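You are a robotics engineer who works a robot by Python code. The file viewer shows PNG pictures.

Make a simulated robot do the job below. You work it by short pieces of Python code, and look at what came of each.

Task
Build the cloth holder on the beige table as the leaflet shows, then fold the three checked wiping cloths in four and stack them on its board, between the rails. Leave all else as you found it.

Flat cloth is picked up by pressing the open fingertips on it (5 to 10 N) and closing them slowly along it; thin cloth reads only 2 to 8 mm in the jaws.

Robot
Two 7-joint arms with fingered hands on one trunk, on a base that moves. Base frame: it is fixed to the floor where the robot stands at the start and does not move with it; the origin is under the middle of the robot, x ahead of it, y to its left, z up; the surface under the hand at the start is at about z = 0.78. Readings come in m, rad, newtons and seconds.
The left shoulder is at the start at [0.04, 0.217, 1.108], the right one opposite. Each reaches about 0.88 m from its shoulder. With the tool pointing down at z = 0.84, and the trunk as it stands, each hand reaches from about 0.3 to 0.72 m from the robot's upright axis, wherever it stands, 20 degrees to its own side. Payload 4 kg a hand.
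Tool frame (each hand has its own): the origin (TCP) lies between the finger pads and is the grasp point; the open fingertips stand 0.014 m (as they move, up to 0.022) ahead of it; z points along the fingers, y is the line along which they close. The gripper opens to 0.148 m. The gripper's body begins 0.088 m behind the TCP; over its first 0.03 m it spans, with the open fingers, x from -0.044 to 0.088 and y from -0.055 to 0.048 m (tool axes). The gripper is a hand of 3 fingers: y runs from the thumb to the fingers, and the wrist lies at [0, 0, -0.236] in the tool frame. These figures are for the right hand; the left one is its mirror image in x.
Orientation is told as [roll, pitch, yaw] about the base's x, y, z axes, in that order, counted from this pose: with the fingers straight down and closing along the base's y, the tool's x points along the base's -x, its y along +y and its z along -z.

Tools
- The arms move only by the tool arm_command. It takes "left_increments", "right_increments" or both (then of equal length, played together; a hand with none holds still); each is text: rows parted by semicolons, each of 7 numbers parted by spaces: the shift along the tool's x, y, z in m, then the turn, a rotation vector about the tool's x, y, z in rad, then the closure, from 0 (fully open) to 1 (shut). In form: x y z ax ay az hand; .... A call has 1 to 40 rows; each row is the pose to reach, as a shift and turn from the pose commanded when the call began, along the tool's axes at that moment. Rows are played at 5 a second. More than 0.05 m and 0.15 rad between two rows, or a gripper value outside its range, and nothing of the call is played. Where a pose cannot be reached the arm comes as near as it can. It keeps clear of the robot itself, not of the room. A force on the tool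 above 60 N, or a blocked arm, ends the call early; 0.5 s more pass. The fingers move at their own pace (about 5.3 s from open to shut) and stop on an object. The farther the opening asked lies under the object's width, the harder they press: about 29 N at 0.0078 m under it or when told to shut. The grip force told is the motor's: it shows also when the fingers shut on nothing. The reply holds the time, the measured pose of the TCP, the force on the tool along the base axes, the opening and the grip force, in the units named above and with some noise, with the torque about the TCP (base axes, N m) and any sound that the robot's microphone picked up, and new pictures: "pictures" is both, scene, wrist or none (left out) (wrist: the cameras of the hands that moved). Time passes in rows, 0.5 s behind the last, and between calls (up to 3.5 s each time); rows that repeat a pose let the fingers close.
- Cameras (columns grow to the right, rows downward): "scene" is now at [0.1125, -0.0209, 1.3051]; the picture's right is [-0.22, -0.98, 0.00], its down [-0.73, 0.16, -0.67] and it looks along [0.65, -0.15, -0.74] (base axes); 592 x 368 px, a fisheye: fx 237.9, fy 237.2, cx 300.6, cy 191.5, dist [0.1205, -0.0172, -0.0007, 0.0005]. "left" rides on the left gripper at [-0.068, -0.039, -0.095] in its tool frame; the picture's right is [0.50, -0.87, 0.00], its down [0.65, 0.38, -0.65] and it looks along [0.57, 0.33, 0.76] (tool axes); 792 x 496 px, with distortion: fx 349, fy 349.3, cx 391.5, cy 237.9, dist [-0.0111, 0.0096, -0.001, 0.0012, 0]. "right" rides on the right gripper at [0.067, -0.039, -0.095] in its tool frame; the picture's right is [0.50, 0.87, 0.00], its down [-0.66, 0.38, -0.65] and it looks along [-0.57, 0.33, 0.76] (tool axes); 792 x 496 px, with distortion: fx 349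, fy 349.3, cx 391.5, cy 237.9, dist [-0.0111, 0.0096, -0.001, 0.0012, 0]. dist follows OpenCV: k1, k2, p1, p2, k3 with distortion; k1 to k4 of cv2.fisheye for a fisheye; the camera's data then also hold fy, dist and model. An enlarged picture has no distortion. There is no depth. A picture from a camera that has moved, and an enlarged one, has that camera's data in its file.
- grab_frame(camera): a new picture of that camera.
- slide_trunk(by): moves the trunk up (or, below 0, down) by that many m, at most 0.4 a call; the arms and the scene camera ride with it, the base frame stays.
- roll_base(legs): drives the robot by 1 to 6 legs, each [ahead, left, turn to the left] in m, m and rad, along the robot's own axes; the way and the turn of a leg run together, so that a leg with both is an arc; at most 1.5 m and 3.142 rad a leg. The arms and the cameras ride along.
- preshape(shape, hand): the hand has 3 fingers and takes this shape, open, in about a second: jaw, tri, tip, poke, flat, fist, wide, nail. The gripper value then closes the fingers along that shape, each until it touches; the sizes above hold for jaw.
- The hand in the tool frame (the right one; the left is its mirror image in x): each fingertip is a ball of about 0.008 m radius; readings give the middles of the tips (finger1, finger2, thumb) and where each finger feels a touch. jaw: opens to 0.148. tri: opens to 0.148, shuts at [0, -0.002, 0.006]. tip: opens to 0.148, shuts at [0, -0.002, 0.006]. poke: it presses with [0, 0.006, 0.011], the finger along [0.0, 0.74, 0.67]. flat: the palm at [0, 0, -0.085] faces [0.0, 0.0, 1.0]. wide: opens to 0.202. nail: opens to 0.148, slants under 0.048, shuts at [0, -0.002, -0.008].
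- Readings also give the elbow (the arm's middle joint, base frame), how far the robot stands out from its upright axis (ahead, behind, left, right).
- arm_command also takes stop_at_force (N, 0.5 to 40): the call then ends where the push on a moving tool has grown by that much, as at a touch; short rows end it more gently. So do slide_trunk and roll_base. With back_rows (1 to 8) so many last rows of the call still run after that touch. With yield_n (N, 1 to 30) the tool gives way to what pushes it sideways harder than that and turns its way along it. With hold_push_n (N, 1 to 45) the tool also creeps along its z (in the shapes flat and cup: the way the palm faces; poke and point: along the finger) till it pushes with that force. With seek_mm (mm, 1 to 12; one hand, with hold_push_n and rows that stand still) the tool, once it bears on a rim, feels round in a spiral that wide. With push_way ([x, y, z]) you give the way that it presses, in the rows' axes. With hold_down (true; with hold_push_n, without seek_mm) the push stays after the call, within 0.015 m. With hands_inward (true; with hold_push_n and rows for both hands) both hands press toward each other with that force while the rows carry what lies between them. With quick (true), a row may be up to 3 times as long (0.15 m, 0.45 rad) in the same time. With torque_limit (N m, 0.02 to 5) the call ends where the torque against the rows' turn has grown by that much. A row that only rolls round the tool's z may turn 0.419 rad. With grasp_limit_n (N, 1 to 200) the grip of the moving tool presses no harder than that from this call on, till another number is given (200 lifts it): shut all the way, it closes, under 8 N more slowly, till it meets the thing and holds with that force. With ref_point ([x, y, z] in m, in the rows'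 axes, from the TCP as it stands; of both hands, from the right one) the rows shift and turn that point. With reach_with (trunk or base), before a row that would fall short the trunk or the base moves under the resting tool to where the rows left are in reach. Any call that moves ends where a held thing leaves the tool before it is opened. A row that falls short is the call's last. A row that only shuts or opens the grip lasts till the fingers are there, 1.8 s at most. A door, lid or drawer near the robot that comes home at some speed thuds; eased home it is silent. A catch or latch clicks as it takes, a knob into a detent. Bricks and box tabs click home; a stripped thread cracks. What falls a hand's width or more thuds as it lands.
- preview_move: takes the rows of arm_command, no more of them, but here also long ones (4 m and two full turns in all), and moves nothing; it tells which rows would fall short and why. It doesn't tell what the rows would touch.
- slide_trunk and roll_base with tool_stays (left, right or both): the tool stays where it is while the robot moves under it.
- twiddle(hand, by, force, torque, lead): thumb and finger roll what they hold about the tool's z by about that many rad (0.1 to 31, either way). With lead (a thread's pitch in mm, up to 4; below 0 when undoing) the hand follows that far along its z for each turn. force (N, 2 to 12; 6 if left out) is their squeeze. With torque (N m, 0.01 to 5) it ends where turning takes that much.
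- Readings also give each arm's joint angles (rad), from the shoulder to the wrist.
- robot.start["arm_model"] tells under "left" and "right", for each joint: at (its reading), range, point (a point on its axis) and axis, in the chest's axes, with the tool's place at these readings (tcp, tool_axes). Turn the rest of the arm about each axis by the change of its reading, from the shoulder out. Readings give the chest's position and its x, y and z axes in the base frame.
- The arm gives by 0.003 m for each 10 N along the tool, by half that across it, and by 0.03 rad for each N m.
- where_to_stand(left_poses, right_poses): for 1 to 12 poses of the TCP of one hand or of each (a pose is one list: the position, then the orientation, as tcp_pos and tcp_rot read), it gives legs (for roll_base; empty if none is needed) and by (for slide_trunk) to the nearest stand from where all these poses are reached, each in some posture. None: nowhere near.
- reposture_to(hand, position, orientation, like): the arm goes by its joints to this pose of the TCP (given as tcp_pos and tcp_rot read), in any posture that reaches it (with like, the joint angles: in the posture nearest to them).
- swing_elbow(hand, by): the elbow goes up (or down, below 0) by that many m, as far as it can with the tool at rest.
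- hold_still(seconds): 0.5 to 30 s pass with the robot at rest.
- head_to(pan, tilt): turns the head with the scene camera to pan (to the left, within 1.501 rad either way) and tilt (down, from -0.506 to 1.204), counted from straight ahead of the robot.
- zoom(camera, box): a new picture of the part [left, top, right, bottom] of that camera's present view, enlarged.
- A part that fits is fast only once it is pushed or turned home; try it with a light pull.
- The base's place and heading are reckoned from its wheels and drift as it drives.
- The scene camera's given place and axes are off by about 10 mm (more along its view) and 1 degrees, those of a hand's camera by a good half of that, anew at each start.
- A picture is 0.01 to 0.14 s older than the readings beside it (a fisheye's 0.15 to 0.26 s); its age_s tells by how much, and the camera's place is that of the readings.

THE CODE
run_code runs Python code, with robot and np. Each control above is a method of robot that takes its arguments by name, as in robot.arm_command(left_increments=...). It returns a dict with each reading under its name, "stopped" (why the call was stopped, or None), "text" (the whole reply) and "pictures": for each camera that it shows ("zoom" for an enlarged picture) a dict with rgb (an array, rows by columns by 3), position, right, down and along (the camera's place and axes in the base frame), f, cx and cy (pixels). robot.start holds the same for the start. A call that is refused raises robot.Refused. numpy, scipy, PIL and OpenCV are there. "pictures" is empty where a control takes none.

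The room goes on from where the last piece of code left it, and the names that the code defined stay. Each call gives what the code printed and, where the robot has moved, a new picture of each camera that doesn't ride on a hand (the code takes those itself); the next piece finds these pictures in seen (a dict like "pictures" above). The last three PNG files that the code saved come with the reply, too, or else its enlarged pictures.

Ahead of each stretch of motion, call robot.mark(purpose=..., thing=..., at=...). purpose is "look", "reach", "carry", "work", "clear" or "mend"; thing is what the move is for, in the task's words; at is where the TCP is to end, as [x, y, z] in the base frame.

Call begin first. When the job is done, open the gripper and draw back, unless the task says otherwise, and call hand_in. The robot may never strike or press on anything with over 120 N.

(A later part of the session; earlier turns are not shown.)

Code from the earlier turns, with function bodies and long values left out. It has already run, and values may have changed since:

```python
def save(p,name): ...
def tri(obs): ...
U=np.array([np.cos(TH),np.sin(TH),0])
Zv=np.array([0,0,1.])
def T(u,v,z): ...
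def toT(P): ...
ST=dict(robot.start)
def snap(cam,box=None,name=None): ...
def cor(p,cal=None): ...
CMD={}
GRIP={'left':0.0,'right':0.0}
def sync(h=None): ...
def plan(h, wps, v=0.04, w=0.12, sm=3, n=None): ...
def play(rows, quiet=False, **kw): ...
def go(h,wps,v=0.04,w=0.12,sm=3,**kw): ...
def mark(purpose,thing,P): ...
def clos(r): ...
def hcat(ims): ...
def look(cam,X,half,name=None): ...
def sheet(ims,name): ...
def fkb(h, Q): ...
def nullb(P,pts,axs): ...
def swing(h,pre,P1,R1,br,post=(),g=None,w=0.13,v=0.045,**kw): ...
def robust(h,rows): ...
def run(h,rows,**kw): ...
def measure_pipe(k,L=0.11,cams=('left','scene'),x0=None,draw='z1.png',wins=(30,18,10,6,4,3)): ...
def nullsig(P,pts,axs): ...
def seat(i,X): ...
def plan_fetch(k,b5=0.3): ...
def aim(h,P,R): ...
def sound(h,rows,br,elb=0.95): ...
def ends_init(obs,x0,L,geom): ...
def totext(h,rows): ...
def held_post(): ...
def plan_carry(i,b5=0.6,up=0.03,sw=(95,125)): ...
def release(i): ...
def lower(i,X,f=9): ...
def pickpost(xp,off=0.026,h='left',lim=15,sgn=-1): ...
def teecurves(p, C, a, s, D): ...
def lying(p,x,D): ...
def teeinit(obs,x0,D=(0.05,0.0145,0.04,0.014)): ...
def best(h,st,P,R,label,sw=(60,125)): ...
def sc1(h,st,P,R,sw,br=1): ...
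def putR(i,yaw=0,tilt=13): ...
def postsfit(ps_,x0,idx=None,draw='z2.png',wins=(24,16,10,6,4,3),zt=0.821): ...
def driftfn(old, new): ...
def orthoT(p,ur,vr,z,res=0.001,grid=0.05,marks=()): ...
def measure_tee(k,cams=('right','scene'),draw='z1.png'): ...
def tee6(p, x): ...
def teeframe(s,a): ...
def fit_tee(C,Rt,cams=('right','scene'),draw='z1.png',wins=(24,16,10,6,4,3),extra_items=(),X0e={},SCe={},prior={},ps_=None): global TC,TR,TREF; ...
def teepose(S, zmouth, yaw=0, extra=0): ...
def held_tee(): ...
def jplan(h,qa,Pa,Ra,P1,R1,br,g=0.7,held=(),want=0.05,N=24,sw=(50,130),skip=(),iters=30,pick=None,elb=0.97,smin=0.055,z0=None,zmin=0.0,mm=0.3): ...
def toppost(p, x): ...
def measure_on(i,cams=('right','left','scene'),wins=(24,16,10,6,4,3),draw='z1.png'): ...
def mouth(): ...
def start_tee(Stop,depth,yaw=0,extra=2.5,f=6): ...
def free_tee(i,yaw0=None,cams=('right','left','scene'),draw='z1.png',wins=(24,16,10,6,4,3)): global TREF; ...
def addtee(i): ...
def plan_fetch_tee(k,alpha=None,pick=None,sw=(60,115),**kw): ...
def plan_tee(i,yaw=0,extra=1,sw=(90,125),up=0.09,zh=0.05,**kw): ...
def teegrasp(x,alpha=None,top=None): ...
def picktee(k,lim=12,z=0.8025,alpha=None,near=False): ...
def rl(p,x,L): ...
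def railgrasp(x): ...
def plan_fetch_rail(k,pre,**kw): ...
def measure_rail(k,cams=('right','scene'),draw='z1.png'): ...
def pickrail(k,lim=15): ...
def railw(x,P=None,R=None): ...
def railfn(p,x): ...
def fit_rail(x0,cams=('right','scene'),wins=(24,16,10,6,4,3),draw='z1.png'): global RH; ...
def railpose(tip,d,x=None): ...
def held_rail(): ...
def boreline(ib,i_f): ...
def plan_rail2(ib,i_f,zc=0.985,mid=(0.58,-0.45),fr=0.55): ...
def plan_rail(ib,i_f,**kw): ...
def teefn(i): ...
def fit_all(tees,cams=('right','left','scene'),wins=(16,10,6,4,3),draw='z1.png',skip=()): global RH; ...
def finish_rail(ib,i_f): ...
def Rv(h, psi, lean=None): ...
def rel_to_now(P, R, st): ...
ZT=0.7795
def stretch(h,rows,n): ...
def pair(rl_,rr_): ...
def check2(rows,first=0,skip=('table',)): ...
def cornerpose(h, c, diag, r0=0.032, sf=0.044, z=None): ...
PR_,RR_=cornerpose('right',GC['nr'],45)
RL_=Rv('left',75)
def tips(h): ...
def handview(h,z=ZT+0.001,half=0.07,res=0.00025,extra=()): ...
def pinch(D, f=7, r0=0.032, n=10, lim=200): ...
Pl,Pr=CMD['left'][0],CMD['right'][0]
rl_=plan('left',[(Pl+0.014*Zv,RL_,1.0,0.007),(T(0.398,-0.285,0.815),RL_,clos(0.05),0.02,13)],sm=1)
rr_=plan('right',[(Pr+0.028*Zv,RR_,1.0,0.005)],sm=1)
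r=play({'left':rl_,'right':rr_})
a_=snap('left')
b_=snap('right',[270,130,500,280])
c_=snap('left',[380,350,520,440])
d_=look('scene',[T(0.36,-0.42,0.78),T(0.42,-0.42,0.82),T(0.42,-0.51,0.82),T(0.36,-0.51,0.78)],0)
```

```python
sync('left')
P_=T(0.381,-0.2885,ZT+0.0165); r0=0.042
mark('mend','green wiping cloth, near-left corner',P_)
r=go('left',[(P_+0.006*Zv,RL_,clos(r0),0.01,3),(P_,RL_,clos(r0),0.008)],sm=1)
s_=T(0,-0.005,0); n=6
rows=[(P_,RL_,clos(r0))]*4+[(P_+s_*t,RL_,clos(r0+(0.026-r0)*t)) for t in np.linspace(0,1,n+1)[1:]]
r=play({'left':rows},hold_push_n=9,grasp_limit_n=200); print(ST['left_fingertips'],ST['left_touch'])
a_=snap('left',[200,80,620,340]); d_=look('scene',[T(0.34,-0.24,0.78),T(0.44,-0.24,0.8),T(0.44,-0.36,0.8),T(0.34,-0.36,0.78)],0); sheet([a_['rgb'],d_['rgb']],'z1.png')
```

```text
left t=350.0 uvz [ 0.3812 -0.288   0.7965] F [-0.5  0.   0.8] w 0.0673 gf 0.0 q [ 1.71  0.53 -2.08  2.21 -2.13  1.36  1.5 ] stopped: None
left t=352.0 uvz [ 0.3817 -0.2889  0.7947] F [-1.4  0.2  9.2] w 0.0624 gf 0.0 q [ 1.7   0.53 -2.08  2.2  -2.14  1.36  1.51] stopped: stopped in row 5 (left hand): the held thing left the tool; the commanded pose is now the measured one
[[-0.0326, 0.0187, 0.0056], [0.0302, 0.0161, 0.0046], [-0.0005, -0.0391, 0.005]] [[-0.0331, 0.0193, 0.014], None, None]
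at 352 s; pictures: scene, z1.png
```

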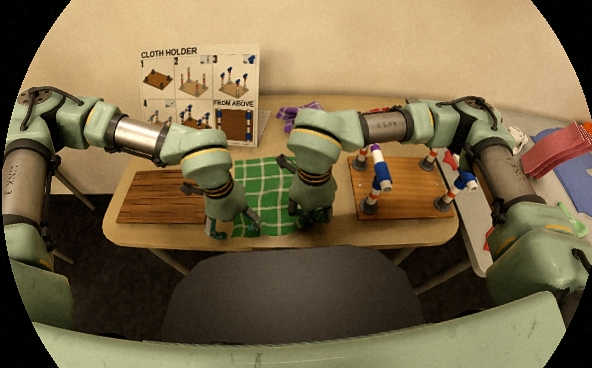

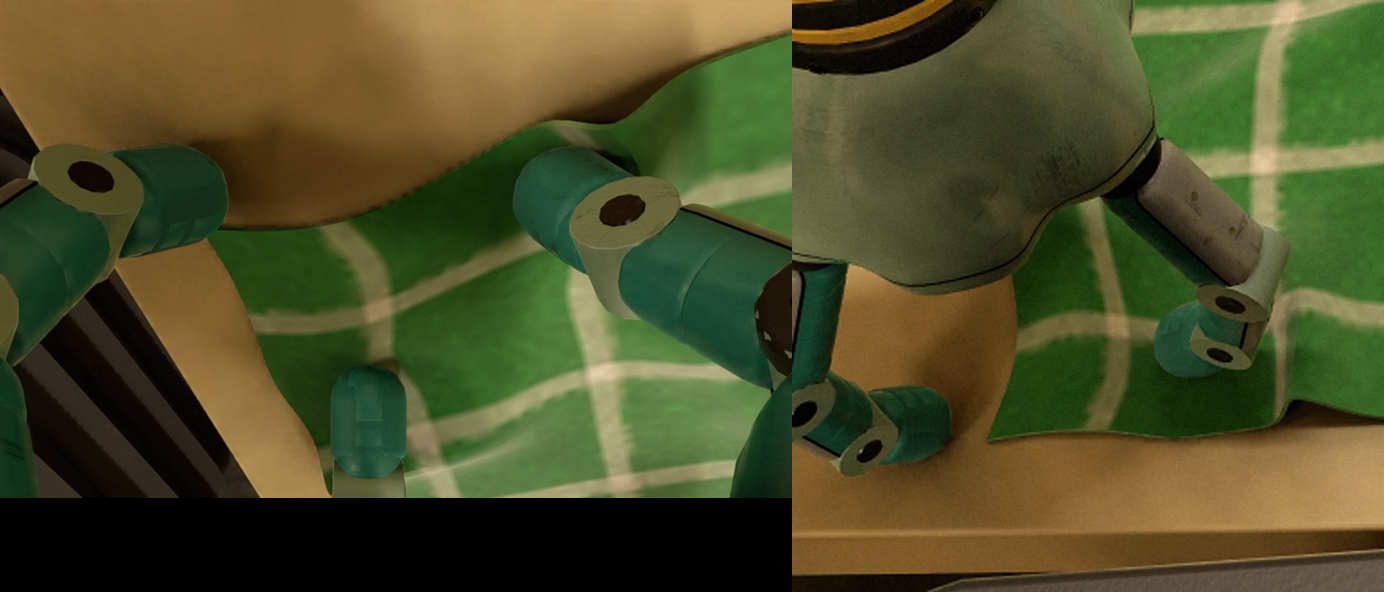

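```python
def tri2(obs):
    X,e=tri([(cor(p),np.array(uv,float)) for p,uv in obs]); return toT(X),np.round(e,4)
print('corner',tri2([(a_,(203,231)),(d_,(988-792,441))]))
print('stripe/near edge',tri2([(a_,(250,323)),(d_,(1100-792,432))]))
print('stripe/left edge',tri2([(a_,(335,226)),(d_,(1017-792,338))]))
print('cross',tri2([(a_,(380,303)),(d_,(1118-792,325))]))
print(tips('left'))
e_=snap('right'); sheet([handview('left',half=0.08,res=0.00028),e_['rgb']],'z1.png')
```

```text
corner (array([ 0.351 , -0.2752,  0.7808]), array([0.001, 0.001]))
stripe/near edge (array([ 0.3521, -0.3025,  0.7813]), array([0.0018, 0.0018]))
stripe/left edge (array([ 0.3783, -0.279 ,  0.783 ]), array([0.0007, 0.0007]))
cross (array([ 0.3825, -0.3037,  0.7808]), array([0.0011, 0.0011]))
[array([ 0.3551, -0.2624,  0.7891]), array([ 0.3742, -0.3223,  0.7901]), array([ 0.4193, -0.2781,  0.7898])]
at 352 s; pictures: z1.png
```

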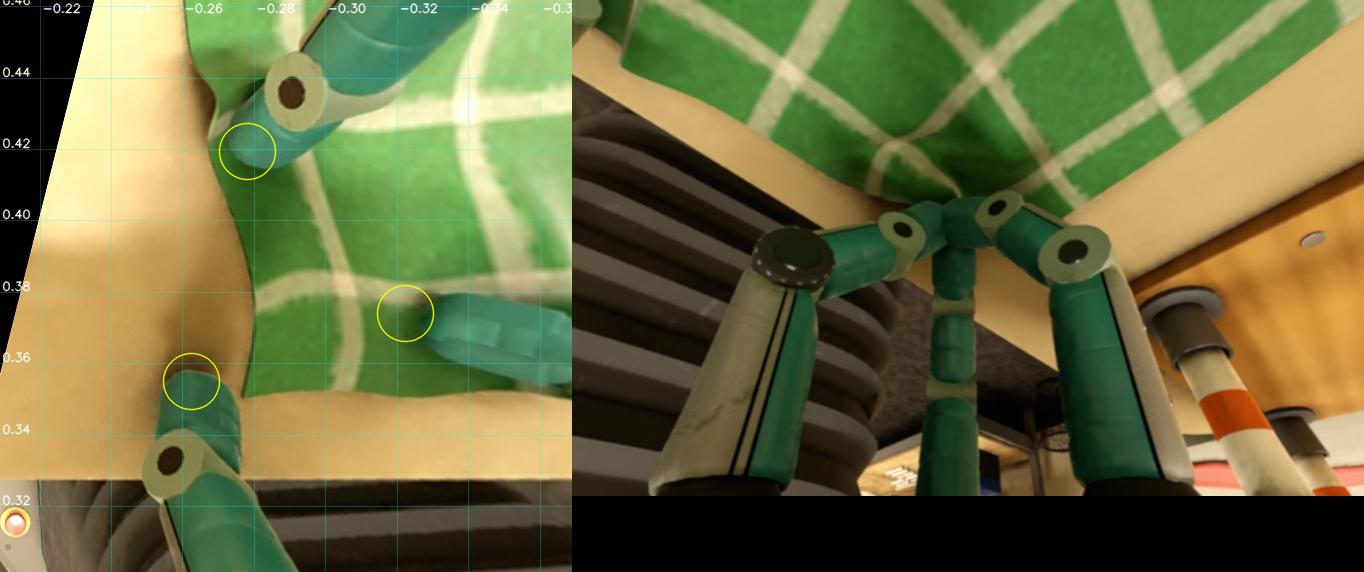

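```python
sync('left'); P_=CMD['left'][0]; r0=0.039; n=12; s_=T(-0.004,-0.006,0)
rows=[(P_+s_*t,RL_,clos(r0)+(1-clos(r0))*t) for t in np.linspace(0,1,n+1)[1:]]+[(P_+s_,RL_,1.0)]*2
r=play({'left':rows},hold_push_n=8,grasp_limit_n=200); print(ST['left_fingertips'],ST['left_touch'])
a_=snap('left',[200,80,620,340]); d_=look('scene',[T(0.34,-0.24,0.78),T(0.44,-0.24,0.8),T(0.44,-0.36,0.8),T(0.34,-0.36,0.78)],0); sheet([a_['rgb'],d_['rgb']],'z1.png')
```

```text
left t=408.4 uvz [ 0.3778 -0.2954  0.7955] F [0.3 1.  8.9] w 0.0624 gf 0.1 q [ 1.69  0.52 -2.06  2.21 -2.14  1.37  1.52] stopped: None
[[-0.0339, 0.0191, 0.0063], [0.0339, 0.0203, 0.0067], [0.0, -0.0391, 0.0059]] [[-0.0331, 0.0193, 0.014], None, None]
at 408 s; pictures: scene, z1.png
```

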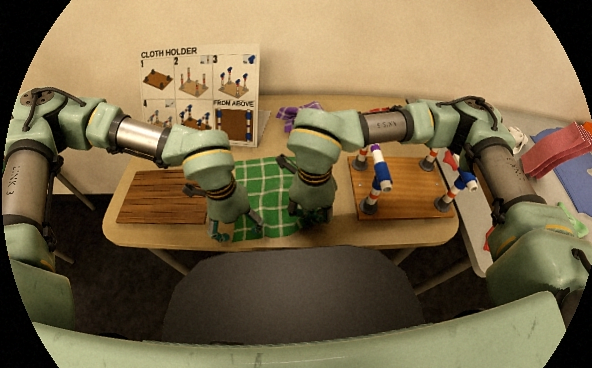

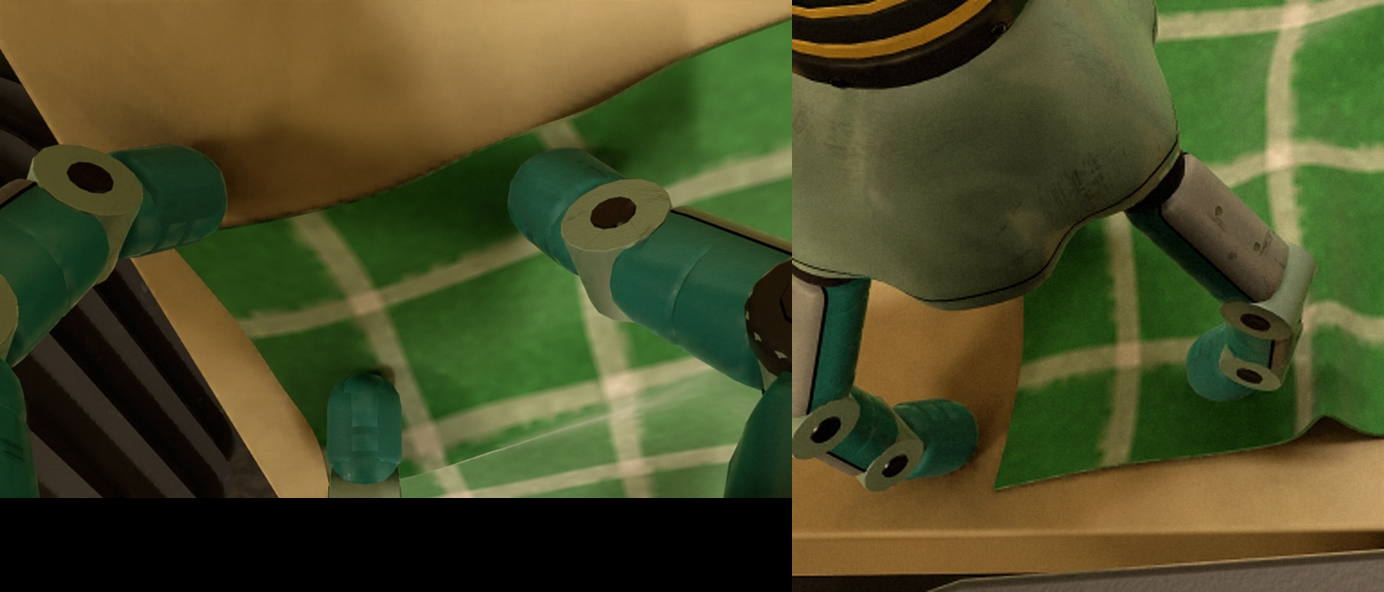

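```python
print(r['text']); print(totext('left',rows)[:600]); print(GRIP)
```

```text
clock: 408.4
left_tcp_pos: [0.4342, -0.2036, 0.7955]
left_tcp_rot: [0.004, 0.007, 2.059]
left_wrist_force: [0.1, 1.1, 8.9]
left_mean force: [0.28, 0.81, 7.97]
left_wrist_torque: [-0.14, -0.22, 0.03]
left_gripper_width: 0.0624
left_gripper_force: 0.1
left_shape: jaw
left_fingertips: [[-0.0339, 0.0191, 0.0063], [0.0339, 0.0203, 0.0067], [0.0, -0.0391, 0.0059]]
left_joint angles: [1.691, 0.522, -2.063, 2.213, -2.142, 1.367, 1.517]
left_elbow: [0.362, 0.042, 1.148]
right_tcp_pos: [0.487, -0.3673, 0.8179]
right_tcp_rot: [0.0, 0.0, -2.651]
right_wrist_force: [-0.5, -0.2, 0.0]
right_mean force: [-0.42, -0.27, 0.04]
right_wrist_torque: [0.03, -0.09, 0.0]
right_gripper_width: 0.0129
right_gripper_force: 28.9
right_shape: jaw
right_fingertips: [[0.0073, -0.0003, 0.0017], [-0.0069, 0.0066, 0.0022], [-0.0009, -0.0069, 0.0019]]
right_joint angles: [1.405, 0.401, -1.613, 2.128, -2.37, 1.897, -0.651]
right_elbow: [0.577, -0.632, 1.064]
left joints allow a turn about the tool's z of: [4.712, -2.094]
trunk travel left (down, up): [-0.293, 0.213]
robot x, y, heading: [0.1166, -0.4265, 0.29]
stands out: [0.46, 0.28, 0.45, 0.39]
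chest position: [0.1194, -0.4219, 1.122]
chest axes: [[0.9582, 0.2859, -0.0038], [-0.2859, 0.9582, -0.0002], [0.0036, 0.0013, 1.0]]
head pan, tilt: [-0.07, 0.949]
stops so far: 1
-0.00484 -0.00505 0.00075 0.00400 -0.00700 0.00124 0.61599; -0.00445 -0.00460 0.00075 0.00400 -0.00700 0.00124 0.65090; -0.00405 -0.00414 0.00076 0.00400 -0.00700 0.00124 0.68581; -0.00365 -0.00369 0.00076 0.00400 -0.00700 0.00124 0.72072; -0.00326 -0.00324 0.00076 0.00400 -0.00700 0.00124 0.75563; -0.00286 -0.00279 0.00077 0.00400 -0.00700 0.00124 0.79054; -0.00247 -0.00234 0.00077 0.00400 -0.00700 0.00124 0.82545; -0.00207 -0.00188 0.00078 0.00400 -0.00700 0.00124 0.86036; -0.00167 -0.00143 0.00078 0.00400 -0.00700 0.00124 0.89527; -0.00128 -0.00098 0.00079 0.00400 -0.00700 0.00124 0.93018; 
{'left': 1.0, 'right': 0.9999999999999999}
at 408 s; pictures: none, as the robot has not moved
```

```python
print('corner',tri2([(a_,(172,238)),(d_,(997-792,489))]))
print('stripe/near edge',tri2([(a_,(232,328)),(d_,(1116-792,466))]))
print('stripe/left edge',tri2([(a_,(308,213)),(d_,(1021-792,366))]))
ps_=look('scene',[T(0.33,-0.2,0.78),T(0.64,-0.2,0.78),T(0.64,-0.55,0.78),T(0.33,-0.55,0.78)],2)
save(hcat([handview('left',half=0.08,res=0.00028),orthoT(ps_,(0.32,0.66),(-0.56,-0.2),0.781,res=0.0006)]),'z1.png')
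```

```text
corner (array([ 0.3391, -0.2804,  0.7816]), array([0.0003, 0.0003]))
stripe/near edge (array([ 0.3431, -0.3082,  0.7827]), array([0.0012, 0.0012]))
stripe/left edge (array([ 0.3701, -0.2811,  0.7836]), array([0.001, 0.001]))
at 408 s; pictures: z1.png
```

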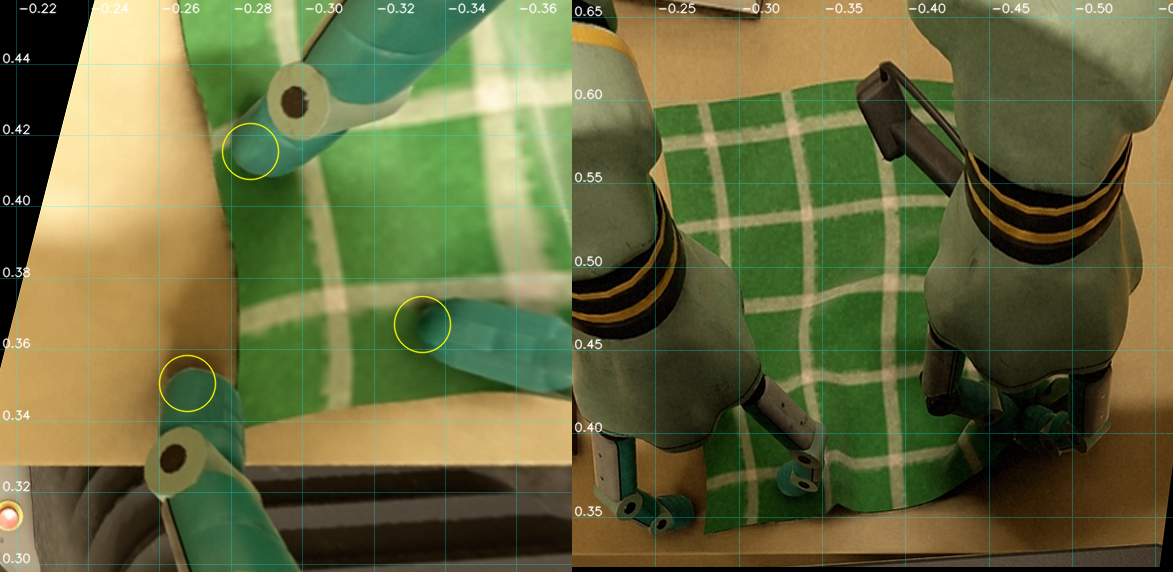

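```python
sync('left'); P_=CMD['left'][0]; GRIP['left']=clos(0.039); RL_=Rv('left',30)
Pn=T(0.383,-0.272,ZT+0.028)
rows=plan('left',[(P_+0.013*Zv,None,clos(0.045),0.008,3),(Pn,RL_,clos(0.031),None,6)],sm=1,w=0.13)
r=play({'left':rows}); print(ST['left_fingertips'],ST['left_touch']); sync('left')
ps_=look('scene',[T(0.33,-0.2,0.78),T(0.64,-0.2,0.78),T(0.64,-0.55,0.78),T(0.33,-0.55,0.78)],2)
save(hcat([handview('left',half=0.08,res=0.00028),orthoT(ps_,(0.32,0.66),(-0.56,-0.2),0.781,res=0.0006)]),'z1.png')
```

```text
left t=411.1 uvz [ 0.3831 -0.2715  0.8048] F [-1.  -0.3  0. ] w 0.0459 gf 0.1 q [ 1.82  0.53 -2.2   2.22 -2.04  1.24  0.72] stopped: None
[[-0.0266, 0.0161, 0.0067], [0.026, 0.0144, 0.006], [0.0002, -0.0306, 0.0063]] [[-0.0331, 0.0193, 0.014], None, None]
at 411 s; pictures: scene, z1.png
```

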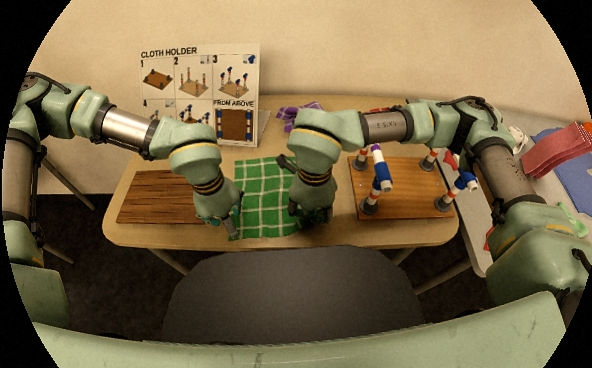

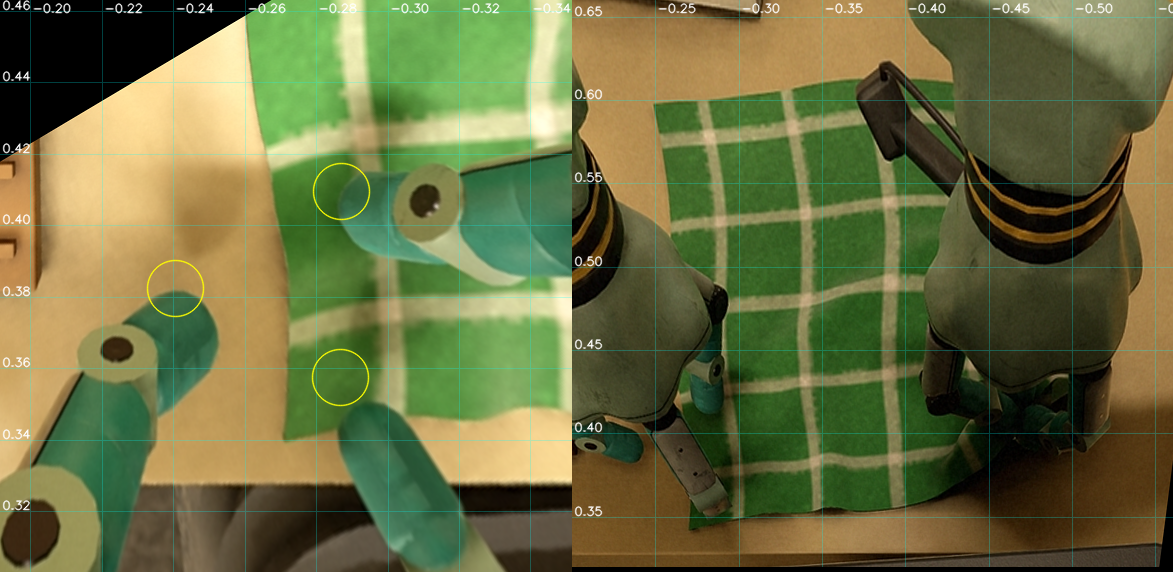

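```python
D={'left':(T(0.383,-0.270,ZT+0.0165),RL_,T(0.0,-0.010,0))}
r=pinch(D,r0=0.031)
a_=snap('left',[200,80,620,340]); d_=look('scene',[T(0.34,-0.24,0.78),T(0.44,-0.24,0.8),T(0.44,-0.36,0.8),T(0.34,-0.36,0.78)],0); sheet([a_['rgb'],d_['rgb']],'z1.png')
```

```text
{'left': array([-0.8,  0.2,  0.6])}
left t=414.0 uvz [ 0.3822 -0.271   0.7947] F [-0.8  0.9  4.1] w 0.0343 gf 0.1 q [ 1.79  0.53 -2.21  2.22 -2.08  1.23  0.74] stopped: stopped in row 6 (left hand): the held thing left the tool; the commanded pose is now the measured one
left [[-0.0216, 0.0119, 0.0062], [0.0209, 0.0116, 0.0052], [-0.0002, -0.0227, 0.005]] [[-0.0185, 0.0135, 0.0152], None, None]
at 414 s; pictures: scene, z1.png
```

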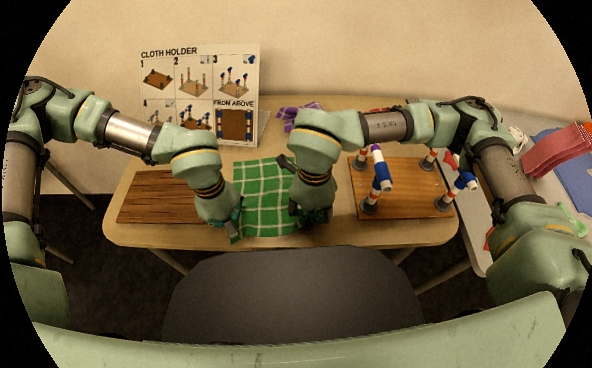

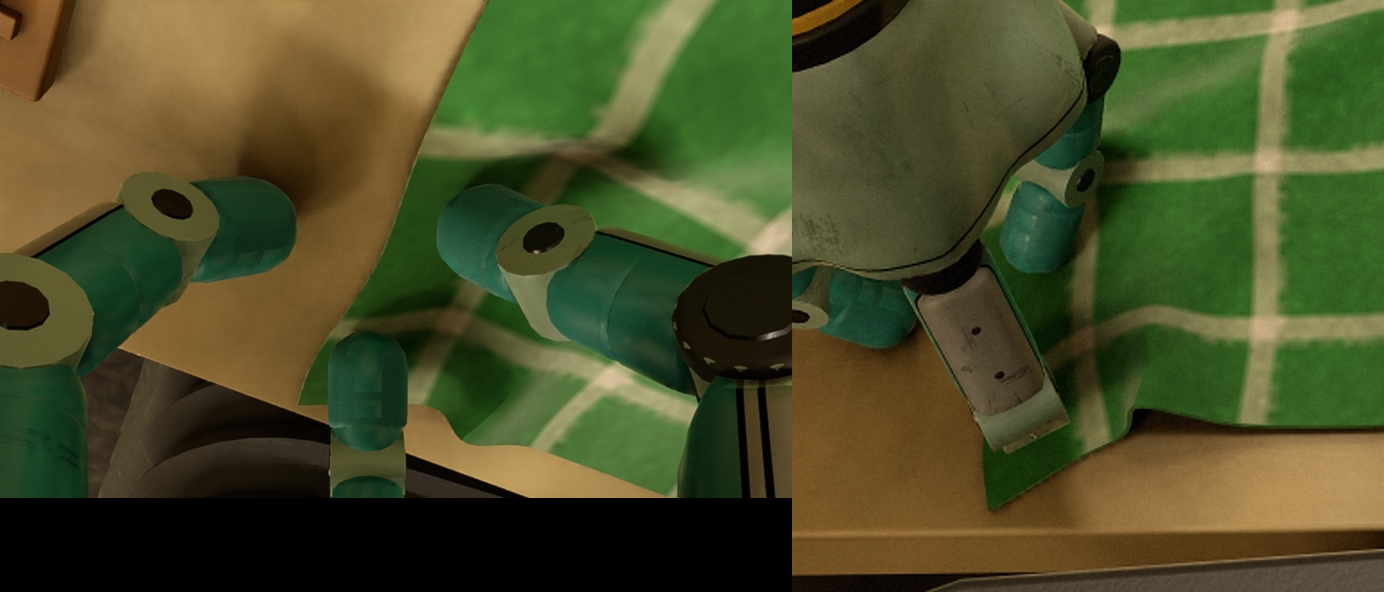

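```python
sync('left'); P_,R_=CMD['left']; ST['left_touch']=None
r=play({'left':[(P_-0.001*Zv,R_,clos(0.028))]*2}); print(r.get('left_fingertips'),r.get('left_touch'))
P_,R_=CMD['left']
r=play({'left':[(P_,R_,clos(x)) for x in (0.024,0.020,0.016)]}); print(r.get('left_fingertips'),r.get('left_touch'))
a_=snap('left',[200,80,620,340]); d_=look('scene',[T(0.33,-0.24,0.78),T(0.44,-0.24,0.8),T(0.44,-0.36,0.8),T(0.33,-0.36,0.78)],0); sheet([a_['rgb'],d_['rgb']],'z1.png')
```

```text
left t=415.2 uvz [ 0.3831 -0.2705  0.7914] F [-0.4  0.4  0.2] w 0.0314 gf 0.1 q [ 1.78  0.53 -2.21  2.21 -2.09  1.23  0.74] stopped: None
[[-0.009, 0.0033, -0.0006], [0.0086, 0.005, -0.0015], [-0.0004, -0.0161, 0.0011]] None
left t=417.1 uvz [ 0.3822 -0.2708  0.7929] F [-0.8  0.3  1.1] w 0.0158 gf 0.1 q [ 1.79  0.53 -2.21  2.22 -2.09  1.23  0.74] stopped: stopped in row 3 (left hand): the held thing left the tool; the commanded pose is now the measured one
[[-0.0075, 0.0042, 0.0031], [0.0084, 0.0047, 0.0031], [0.0001, -0.0098, 0.003]] None
at 417 s; pictures: scene, z1.png
```

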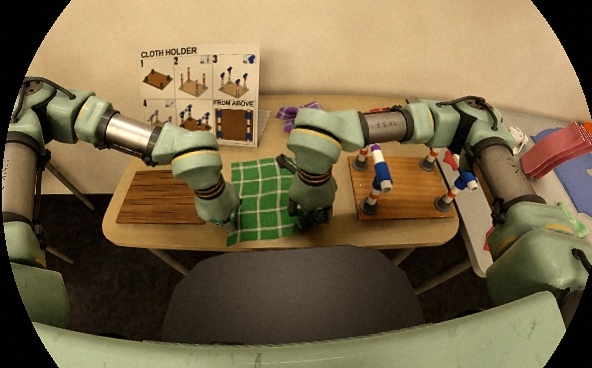

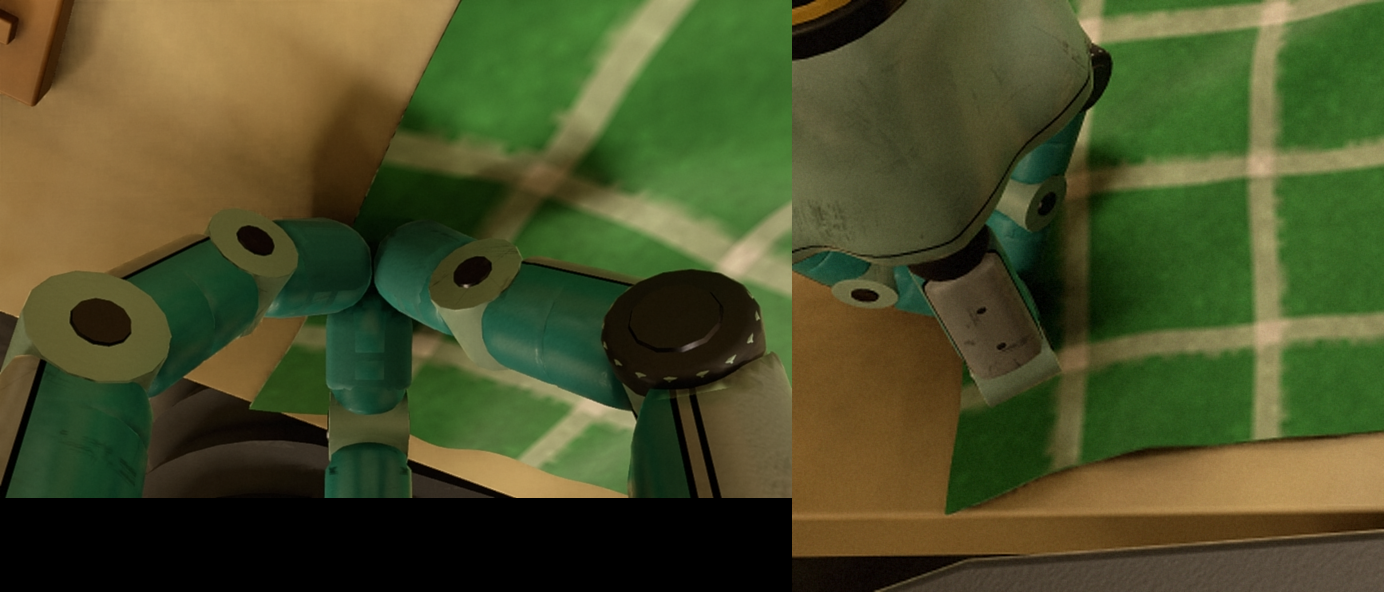

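```python
def upd_touch():
    for h in ('left','right'): ST[h+'_touch']=None
sync(); GRIP['left']=clos(0.016)
RL_=Rv('left',30,(0,-5)); RR_=Rv('right',90,(0,5)); g0=clos(0.045)
Pl,Pr=CMD['left'][0],CMD['right'][0]; Rr0=CMD['right'][1]
PLh=T(0.467,-0.250,0.815); PRh=T(0.485,-0.507,0.815)
rl_=plan('left',[(Pl+0.02*Zv,None,clos(0.022),0.008,3),(Pl+0.03*Zv+0.02*U,None,clos(0.032),None,4),(PLh+0.008*Zv,RL_,g0,None,6),(PLh,RL_,g0,None,2)],sm=2)
rr_=plan('right',[(T(0.378,-0.485,0.812),Rr0,1.0,0.008,3),(T(0.378,-0.485,0.815),Rr0,clos(0.022),None,5),(T(0.385,-0.487,0.84),Rr0,clos(0.03),None,3),(PRh+0.012*Zv,RR_,g0,None,7),(PRh,RR_,g0,None,2)],sm=2)
rows=pair(rl_,rr_); ok=check2(rows)
```

```text
hands (0.072, 17, 'palm', 'cam')
left {'n': 23, 'q': array([ 1.85,  0.47, -2.22,  1.9 , -1.87,  1.29,  0.4 ]), 'margin': 0.28, 'j': 4, 'err': 0.0003, 'elbz': 1.176, 'elb': array([ 0.36, -0.05,  1.2 ]), 'dq': 0.03, 'tcpz': 0.794}
     {'rack': (-0.007, 22, 'tip')}
right {'n': 23, 'q': array([ 1.56,  0.43, -1.79,  1.82, -2.18,  1.73, -1.67]), 'margin': 0.3, 'j': 4, 'err': 0.0012, 'elbz': 1.06, 'elb': array([ 0.42, -0.75,  1.11]), 'dq': 0.14, 'tcpz': 0.812}
     {'board': (0.03, 22, 'tip'), 'post3': (0.031, 17, 'pip'), 'tee3': (0.041, 17, 'pip'), 'railL': (0.043, 19, 'pip')}
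every row is in reach
left fingertips at the last pose, as now bent (base frame): [[0.51, -0.131, 0.813], [0.505, -0.146, 0.812], [0.521, -0.142, 0.812]]
right fingertips at the last pose, as now bent (base frame): [[0.588, -0.379, 0.812], [0.59, -0.394, 0.814], [0.58, -0.384, 0.813]]
at 417 s; pictures: scene
```

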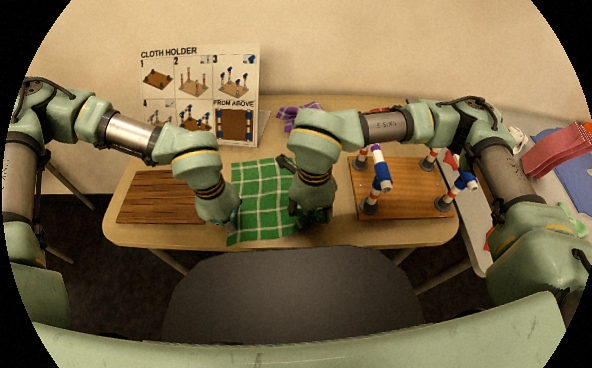

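```python
PLh=T(0.467,-0.262,0.815); PRh=T(0.485,-0.503,0.815)
rl_=plan('left',[(Pl+0.02*Zv,None,clos(0.022),0.008,3),(Pl+0.03*Zv+0.02*U,None,clos(0.032),None,4),(PLh+0.008*Zv,RL_,g0,None,6),(PLh,RL_,g0,None,2)],sm=2)
rr_=plan('right',[(T(0.378,-0.485,0.812),Rr0,1.0,0.008,3),(T(0.378,-0.485,0.815),Rr0,clos(0.022),None,5),(T(0.385,-0.487,0.84),Rr0,clos(0.03),None,3),(PRh+0.012*Zv,RR_,g0,None,7),(PRh,RR_,g0,None,2)],sm=2)
rows=pair(rl_,rr_); mark('mend','green wiping cloth, middles of the side edges',PRh)
r=play(rows); sync(); print(ST['left_fingertips'],ST['right_fingertips'])
ps_=look('scene',[T(0.32,-0.2,0.78),T(0.64,-0.2,0.78),T(0.64,-0.55,0.78),T(0.32,-0.55,0.78)],2)
sheet([handview('left',half=0.1,res=0.00035),handview('right',half=0.1,res=0.00035),orthoT(ps_,(0.31,0.66),(-0.56,-0.2),0.781,res=0.0006)],'z1.png')
```

```text
left t=422.2 uvz [ 0.4673 -0.2618  0.815 ] F [-0.6  0.4  0.6] w 0.0733 gf 0.0 q [ 1.84  0.45 -2.19  1.9  -1.88  1.31  0.41] stopped: None
right t=422.2 uvz [ 0.4853 -0.5028  0.8149] F [-0.5 -0.3  0.2] w 0.0733 gf 0.0 q [ 1.57  0.42 -1.8   1.82 -2.16  1.71 -1.66] stopped: None
[[-0.0381, 0.0228, 0.0063], [0.039, 0.0214, 0.0054], [0.0004, -0.0447, 0.006]] [[0.0395, 0.0222, 0.0053], [-0.0388, 0.0224, 0.0062], [0.0002, -0.0445, 0.0061]]
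at 422 s; pictures: scene, z1.png
```

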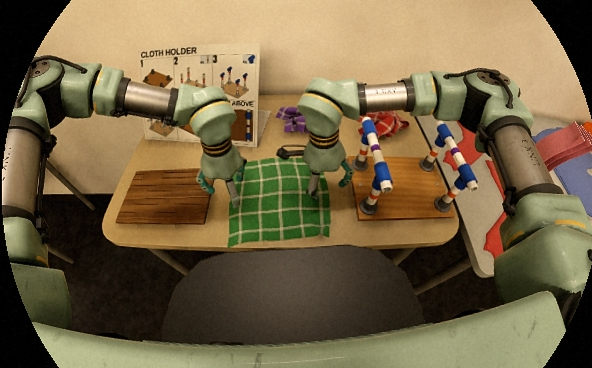

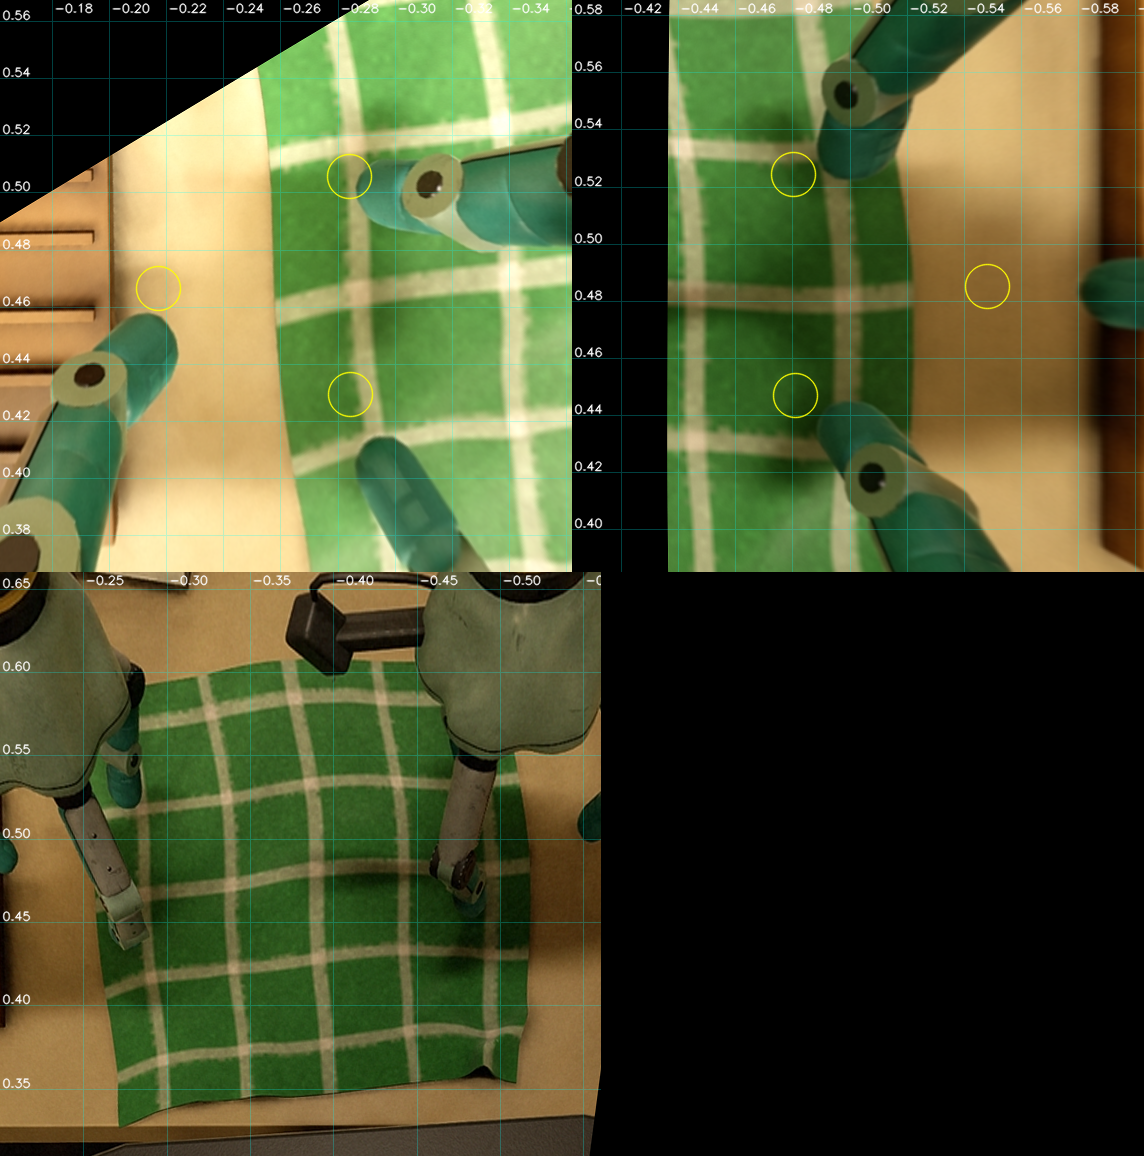

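```python
def pinch(D,f=6,r0=0.045,n=14,lim=200,show=True):
    # D: {hand:(P just over the cloth, R, shift while closing)}
    rows={h:plan(h,[(P+0.004*Zv,R,clos(r0),0.008),(P,R,clos(r0),0.008)],sm=1) for h,(P,R,s) in D.items()}
    if len(rows)==2: rows=pair(rows['left'],rows['right'])
    r=play(rows,quiet=True); print({h:np.round(ST[h+'_wrist_force'],1) for h in D})
    rows={h:[(P,R,clos(r0))]*4+[(P+s*t,R,clos(r0)+(1-clos(r0))*t) for t in np.linspace(0,1,n+1)[1:]]+[(P+s,R,1.0)]*2 for h,(P,R,s) in D.items()}
    r=play(rows,hold_push_n=f,grasp_limit_n=lim)
    for h in D: print(h,r.get(h+'_fingertips'),r.get(h+'_touch'))
    return r
def views(name='z1.png',ur=(0.32,0.64),vr=(-0.55,-0.2),z=0.85):
    global VL,VR,VS
    VL=snap('left'); VR=snap('right'); VS=look('scene',[T(u,v,zz) for u in ur for v in vr for zz in (0.78,z)],2); sheet([VL['rgb'],VR['rgb'],VS['rgb']],name)
D={'left':(T(0.461,-0.262,0.8005),RL_,T(0,-0.018,-0.001)),'right':(T(0.478,-0.518,0.8005),RR_,T(0,0.018,-0.001))}
mark('work','pinch the green cloth at its fold line',T(0.478,-0.5,0.796))
r=pinch(D); views()
```

```text
{'left': array([-0.5,  0.5,  0.5]), 'right': array([-0.1,  0.1,  0. ])}
left t=427.7 uvz [ 0.4611 -0.2793  0.792 ] F [-1.   2.3  6. ] w 0.0215 gf 29.3 q [ 1.78  0.4  -2.19  1.89 -1.93  1.29  0.49] stopped: None
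right t=427.7 uvz [ 0.478  -0.5016  0.7915] F [-0.6 -1.8  7.5] w 0.0172 gf 28.6 q [ 1.53  0.4  -1.83  1.82 -2.2   1.68 -1.63] stopped: None
left [[-0.0045, -0.0037, 0.0024], [0.0047, -0.002, 0.0016], [-0.0003, -0.0176, 0.0012]] None
right [[0.0045, -0.0036, 0.0016], [-0.005, -0.0033, 0.0011], [0.0, -0.0128, 0.0011]] None
at 428 s; pictures: scene, z1.png
```

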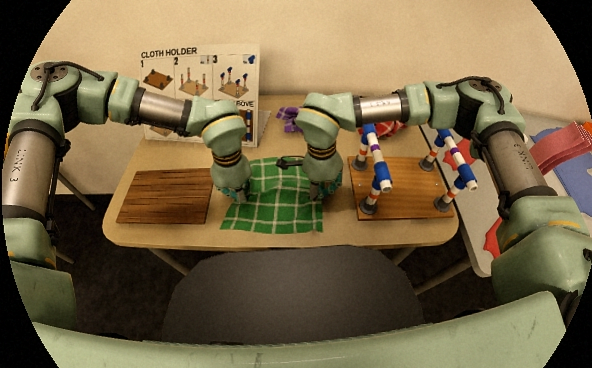

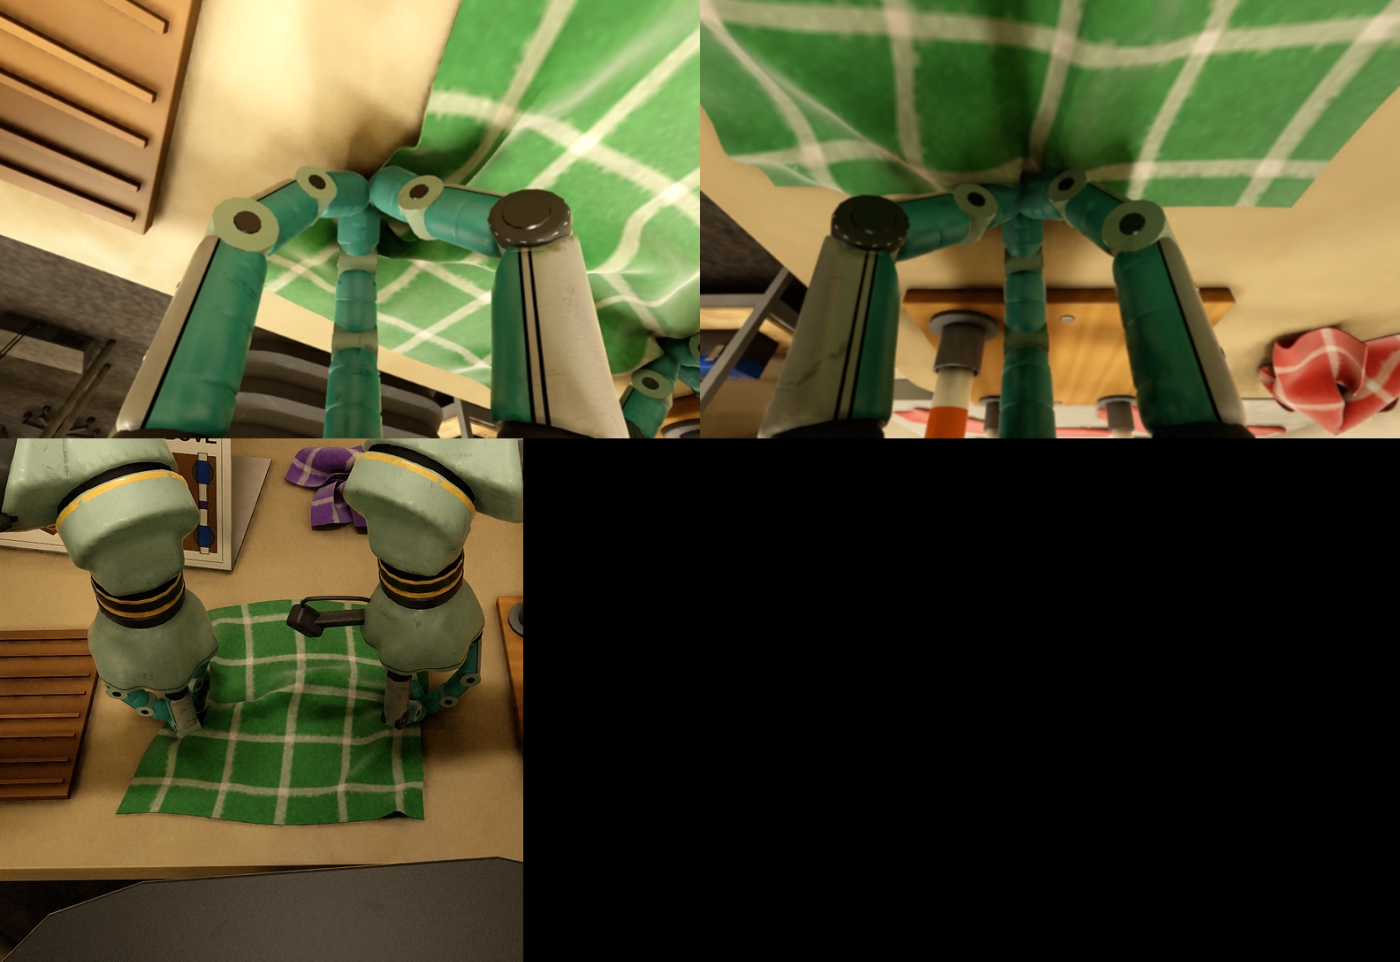

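```python
sync(); Pl,Pr=CMD['left'][0],CMD['right'][0]
mark('work','fold the green cloth in half',T(0.56,-0.495,0.80))
rows=pair(plan('left',[(Pl+0.02*Zv,RL_,1.0,0.008),(T(0.45,-0.272,0.875),RL_,1.0,0.016),(T(0.435,-0.27,0.94),RL_,1.0,0.016)],sm=2),
          plan('right',[(Pr+0.02*Zv,RR_,1.0,0.008),(T(0.455,-0.498,0.875),RR_,1.0,0.016),(T(0.435,-0.496,0.94),RR_,1.0,0.016)],sm=2))
if check2(rows): r=play(rows); views(z=0.95)
```

```text
hands (0.04, 0, 'palm', 'cam')
left {'n': 13, 'q': array([ 2.09,  0.5 , -2.08,  2.03, -1.7 ,  1.49,  0.34]), 'margin': 0.38, 'j': 3, 'err': 0.0005, 'elbz': 1.177, 'elb': array([ 0.33, -0.05,  1.28]), 'dq': 0.03, 'tcpz': 0.793}
     {'rack': (0.029, 0, 'pip')}
right {'n': 13, 'q': array([ 1.8 ,  0.43, -1.68,  2.  , -1.99,  1.9 , -1.6 ]), 'margin': 0.51, 'j': 4, 'err': 0.0005, 'elbz': 1.103, 'elb': array([ 0.41, -0.75,  1.2 ]), 'dq': 0.03, 'tcpz': 0.793}
     {'tee3': (0.037, 6, 'pip'), 'railL': (0.041, 6, 'pip'), 'post3': (0.045, 6, 'pip'), 'board': (0.047, 0, 'dip')}
every row is in reach
left fingertips at the last pose, as now bent (base frame): [[0.489, -0.163, 0.936], [0.485, -0.172, 0.935], [0.501, -0.172, 0.936]]
right fingertips at the last pose, as now bent (base frame): [[0.533, -0.38, 0.935], [0.53, -0.39, 0.937], [0.523, -0.382, 0.936]]
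left t=429.4 uvz [ 0.4548 -0.2759  0.8427] F [-0.3  0.6 -0.8] w 0.0211 gf 29.4 q [ 1.88  0.44 -2.15  1.96 -1.86  1.35  0.44] stopped: stopped in row 6 (right hand): the held thing left the tool; the commanded pose is now the measured one
right t=429.4 uvz [ 0.4654 -0.499   0.8432] F [-0.4 -0.2 -0.2] w 0.0026 gf 0.0 q [ 1.63  0.41 -1.79  1.9  -2.13  1.75 -1.61] stopped: stopped in row 6 (right hand): the held thing left the tool; the commanded pose is now the measured one
at 430 s; pictures: scene, z1.png
```

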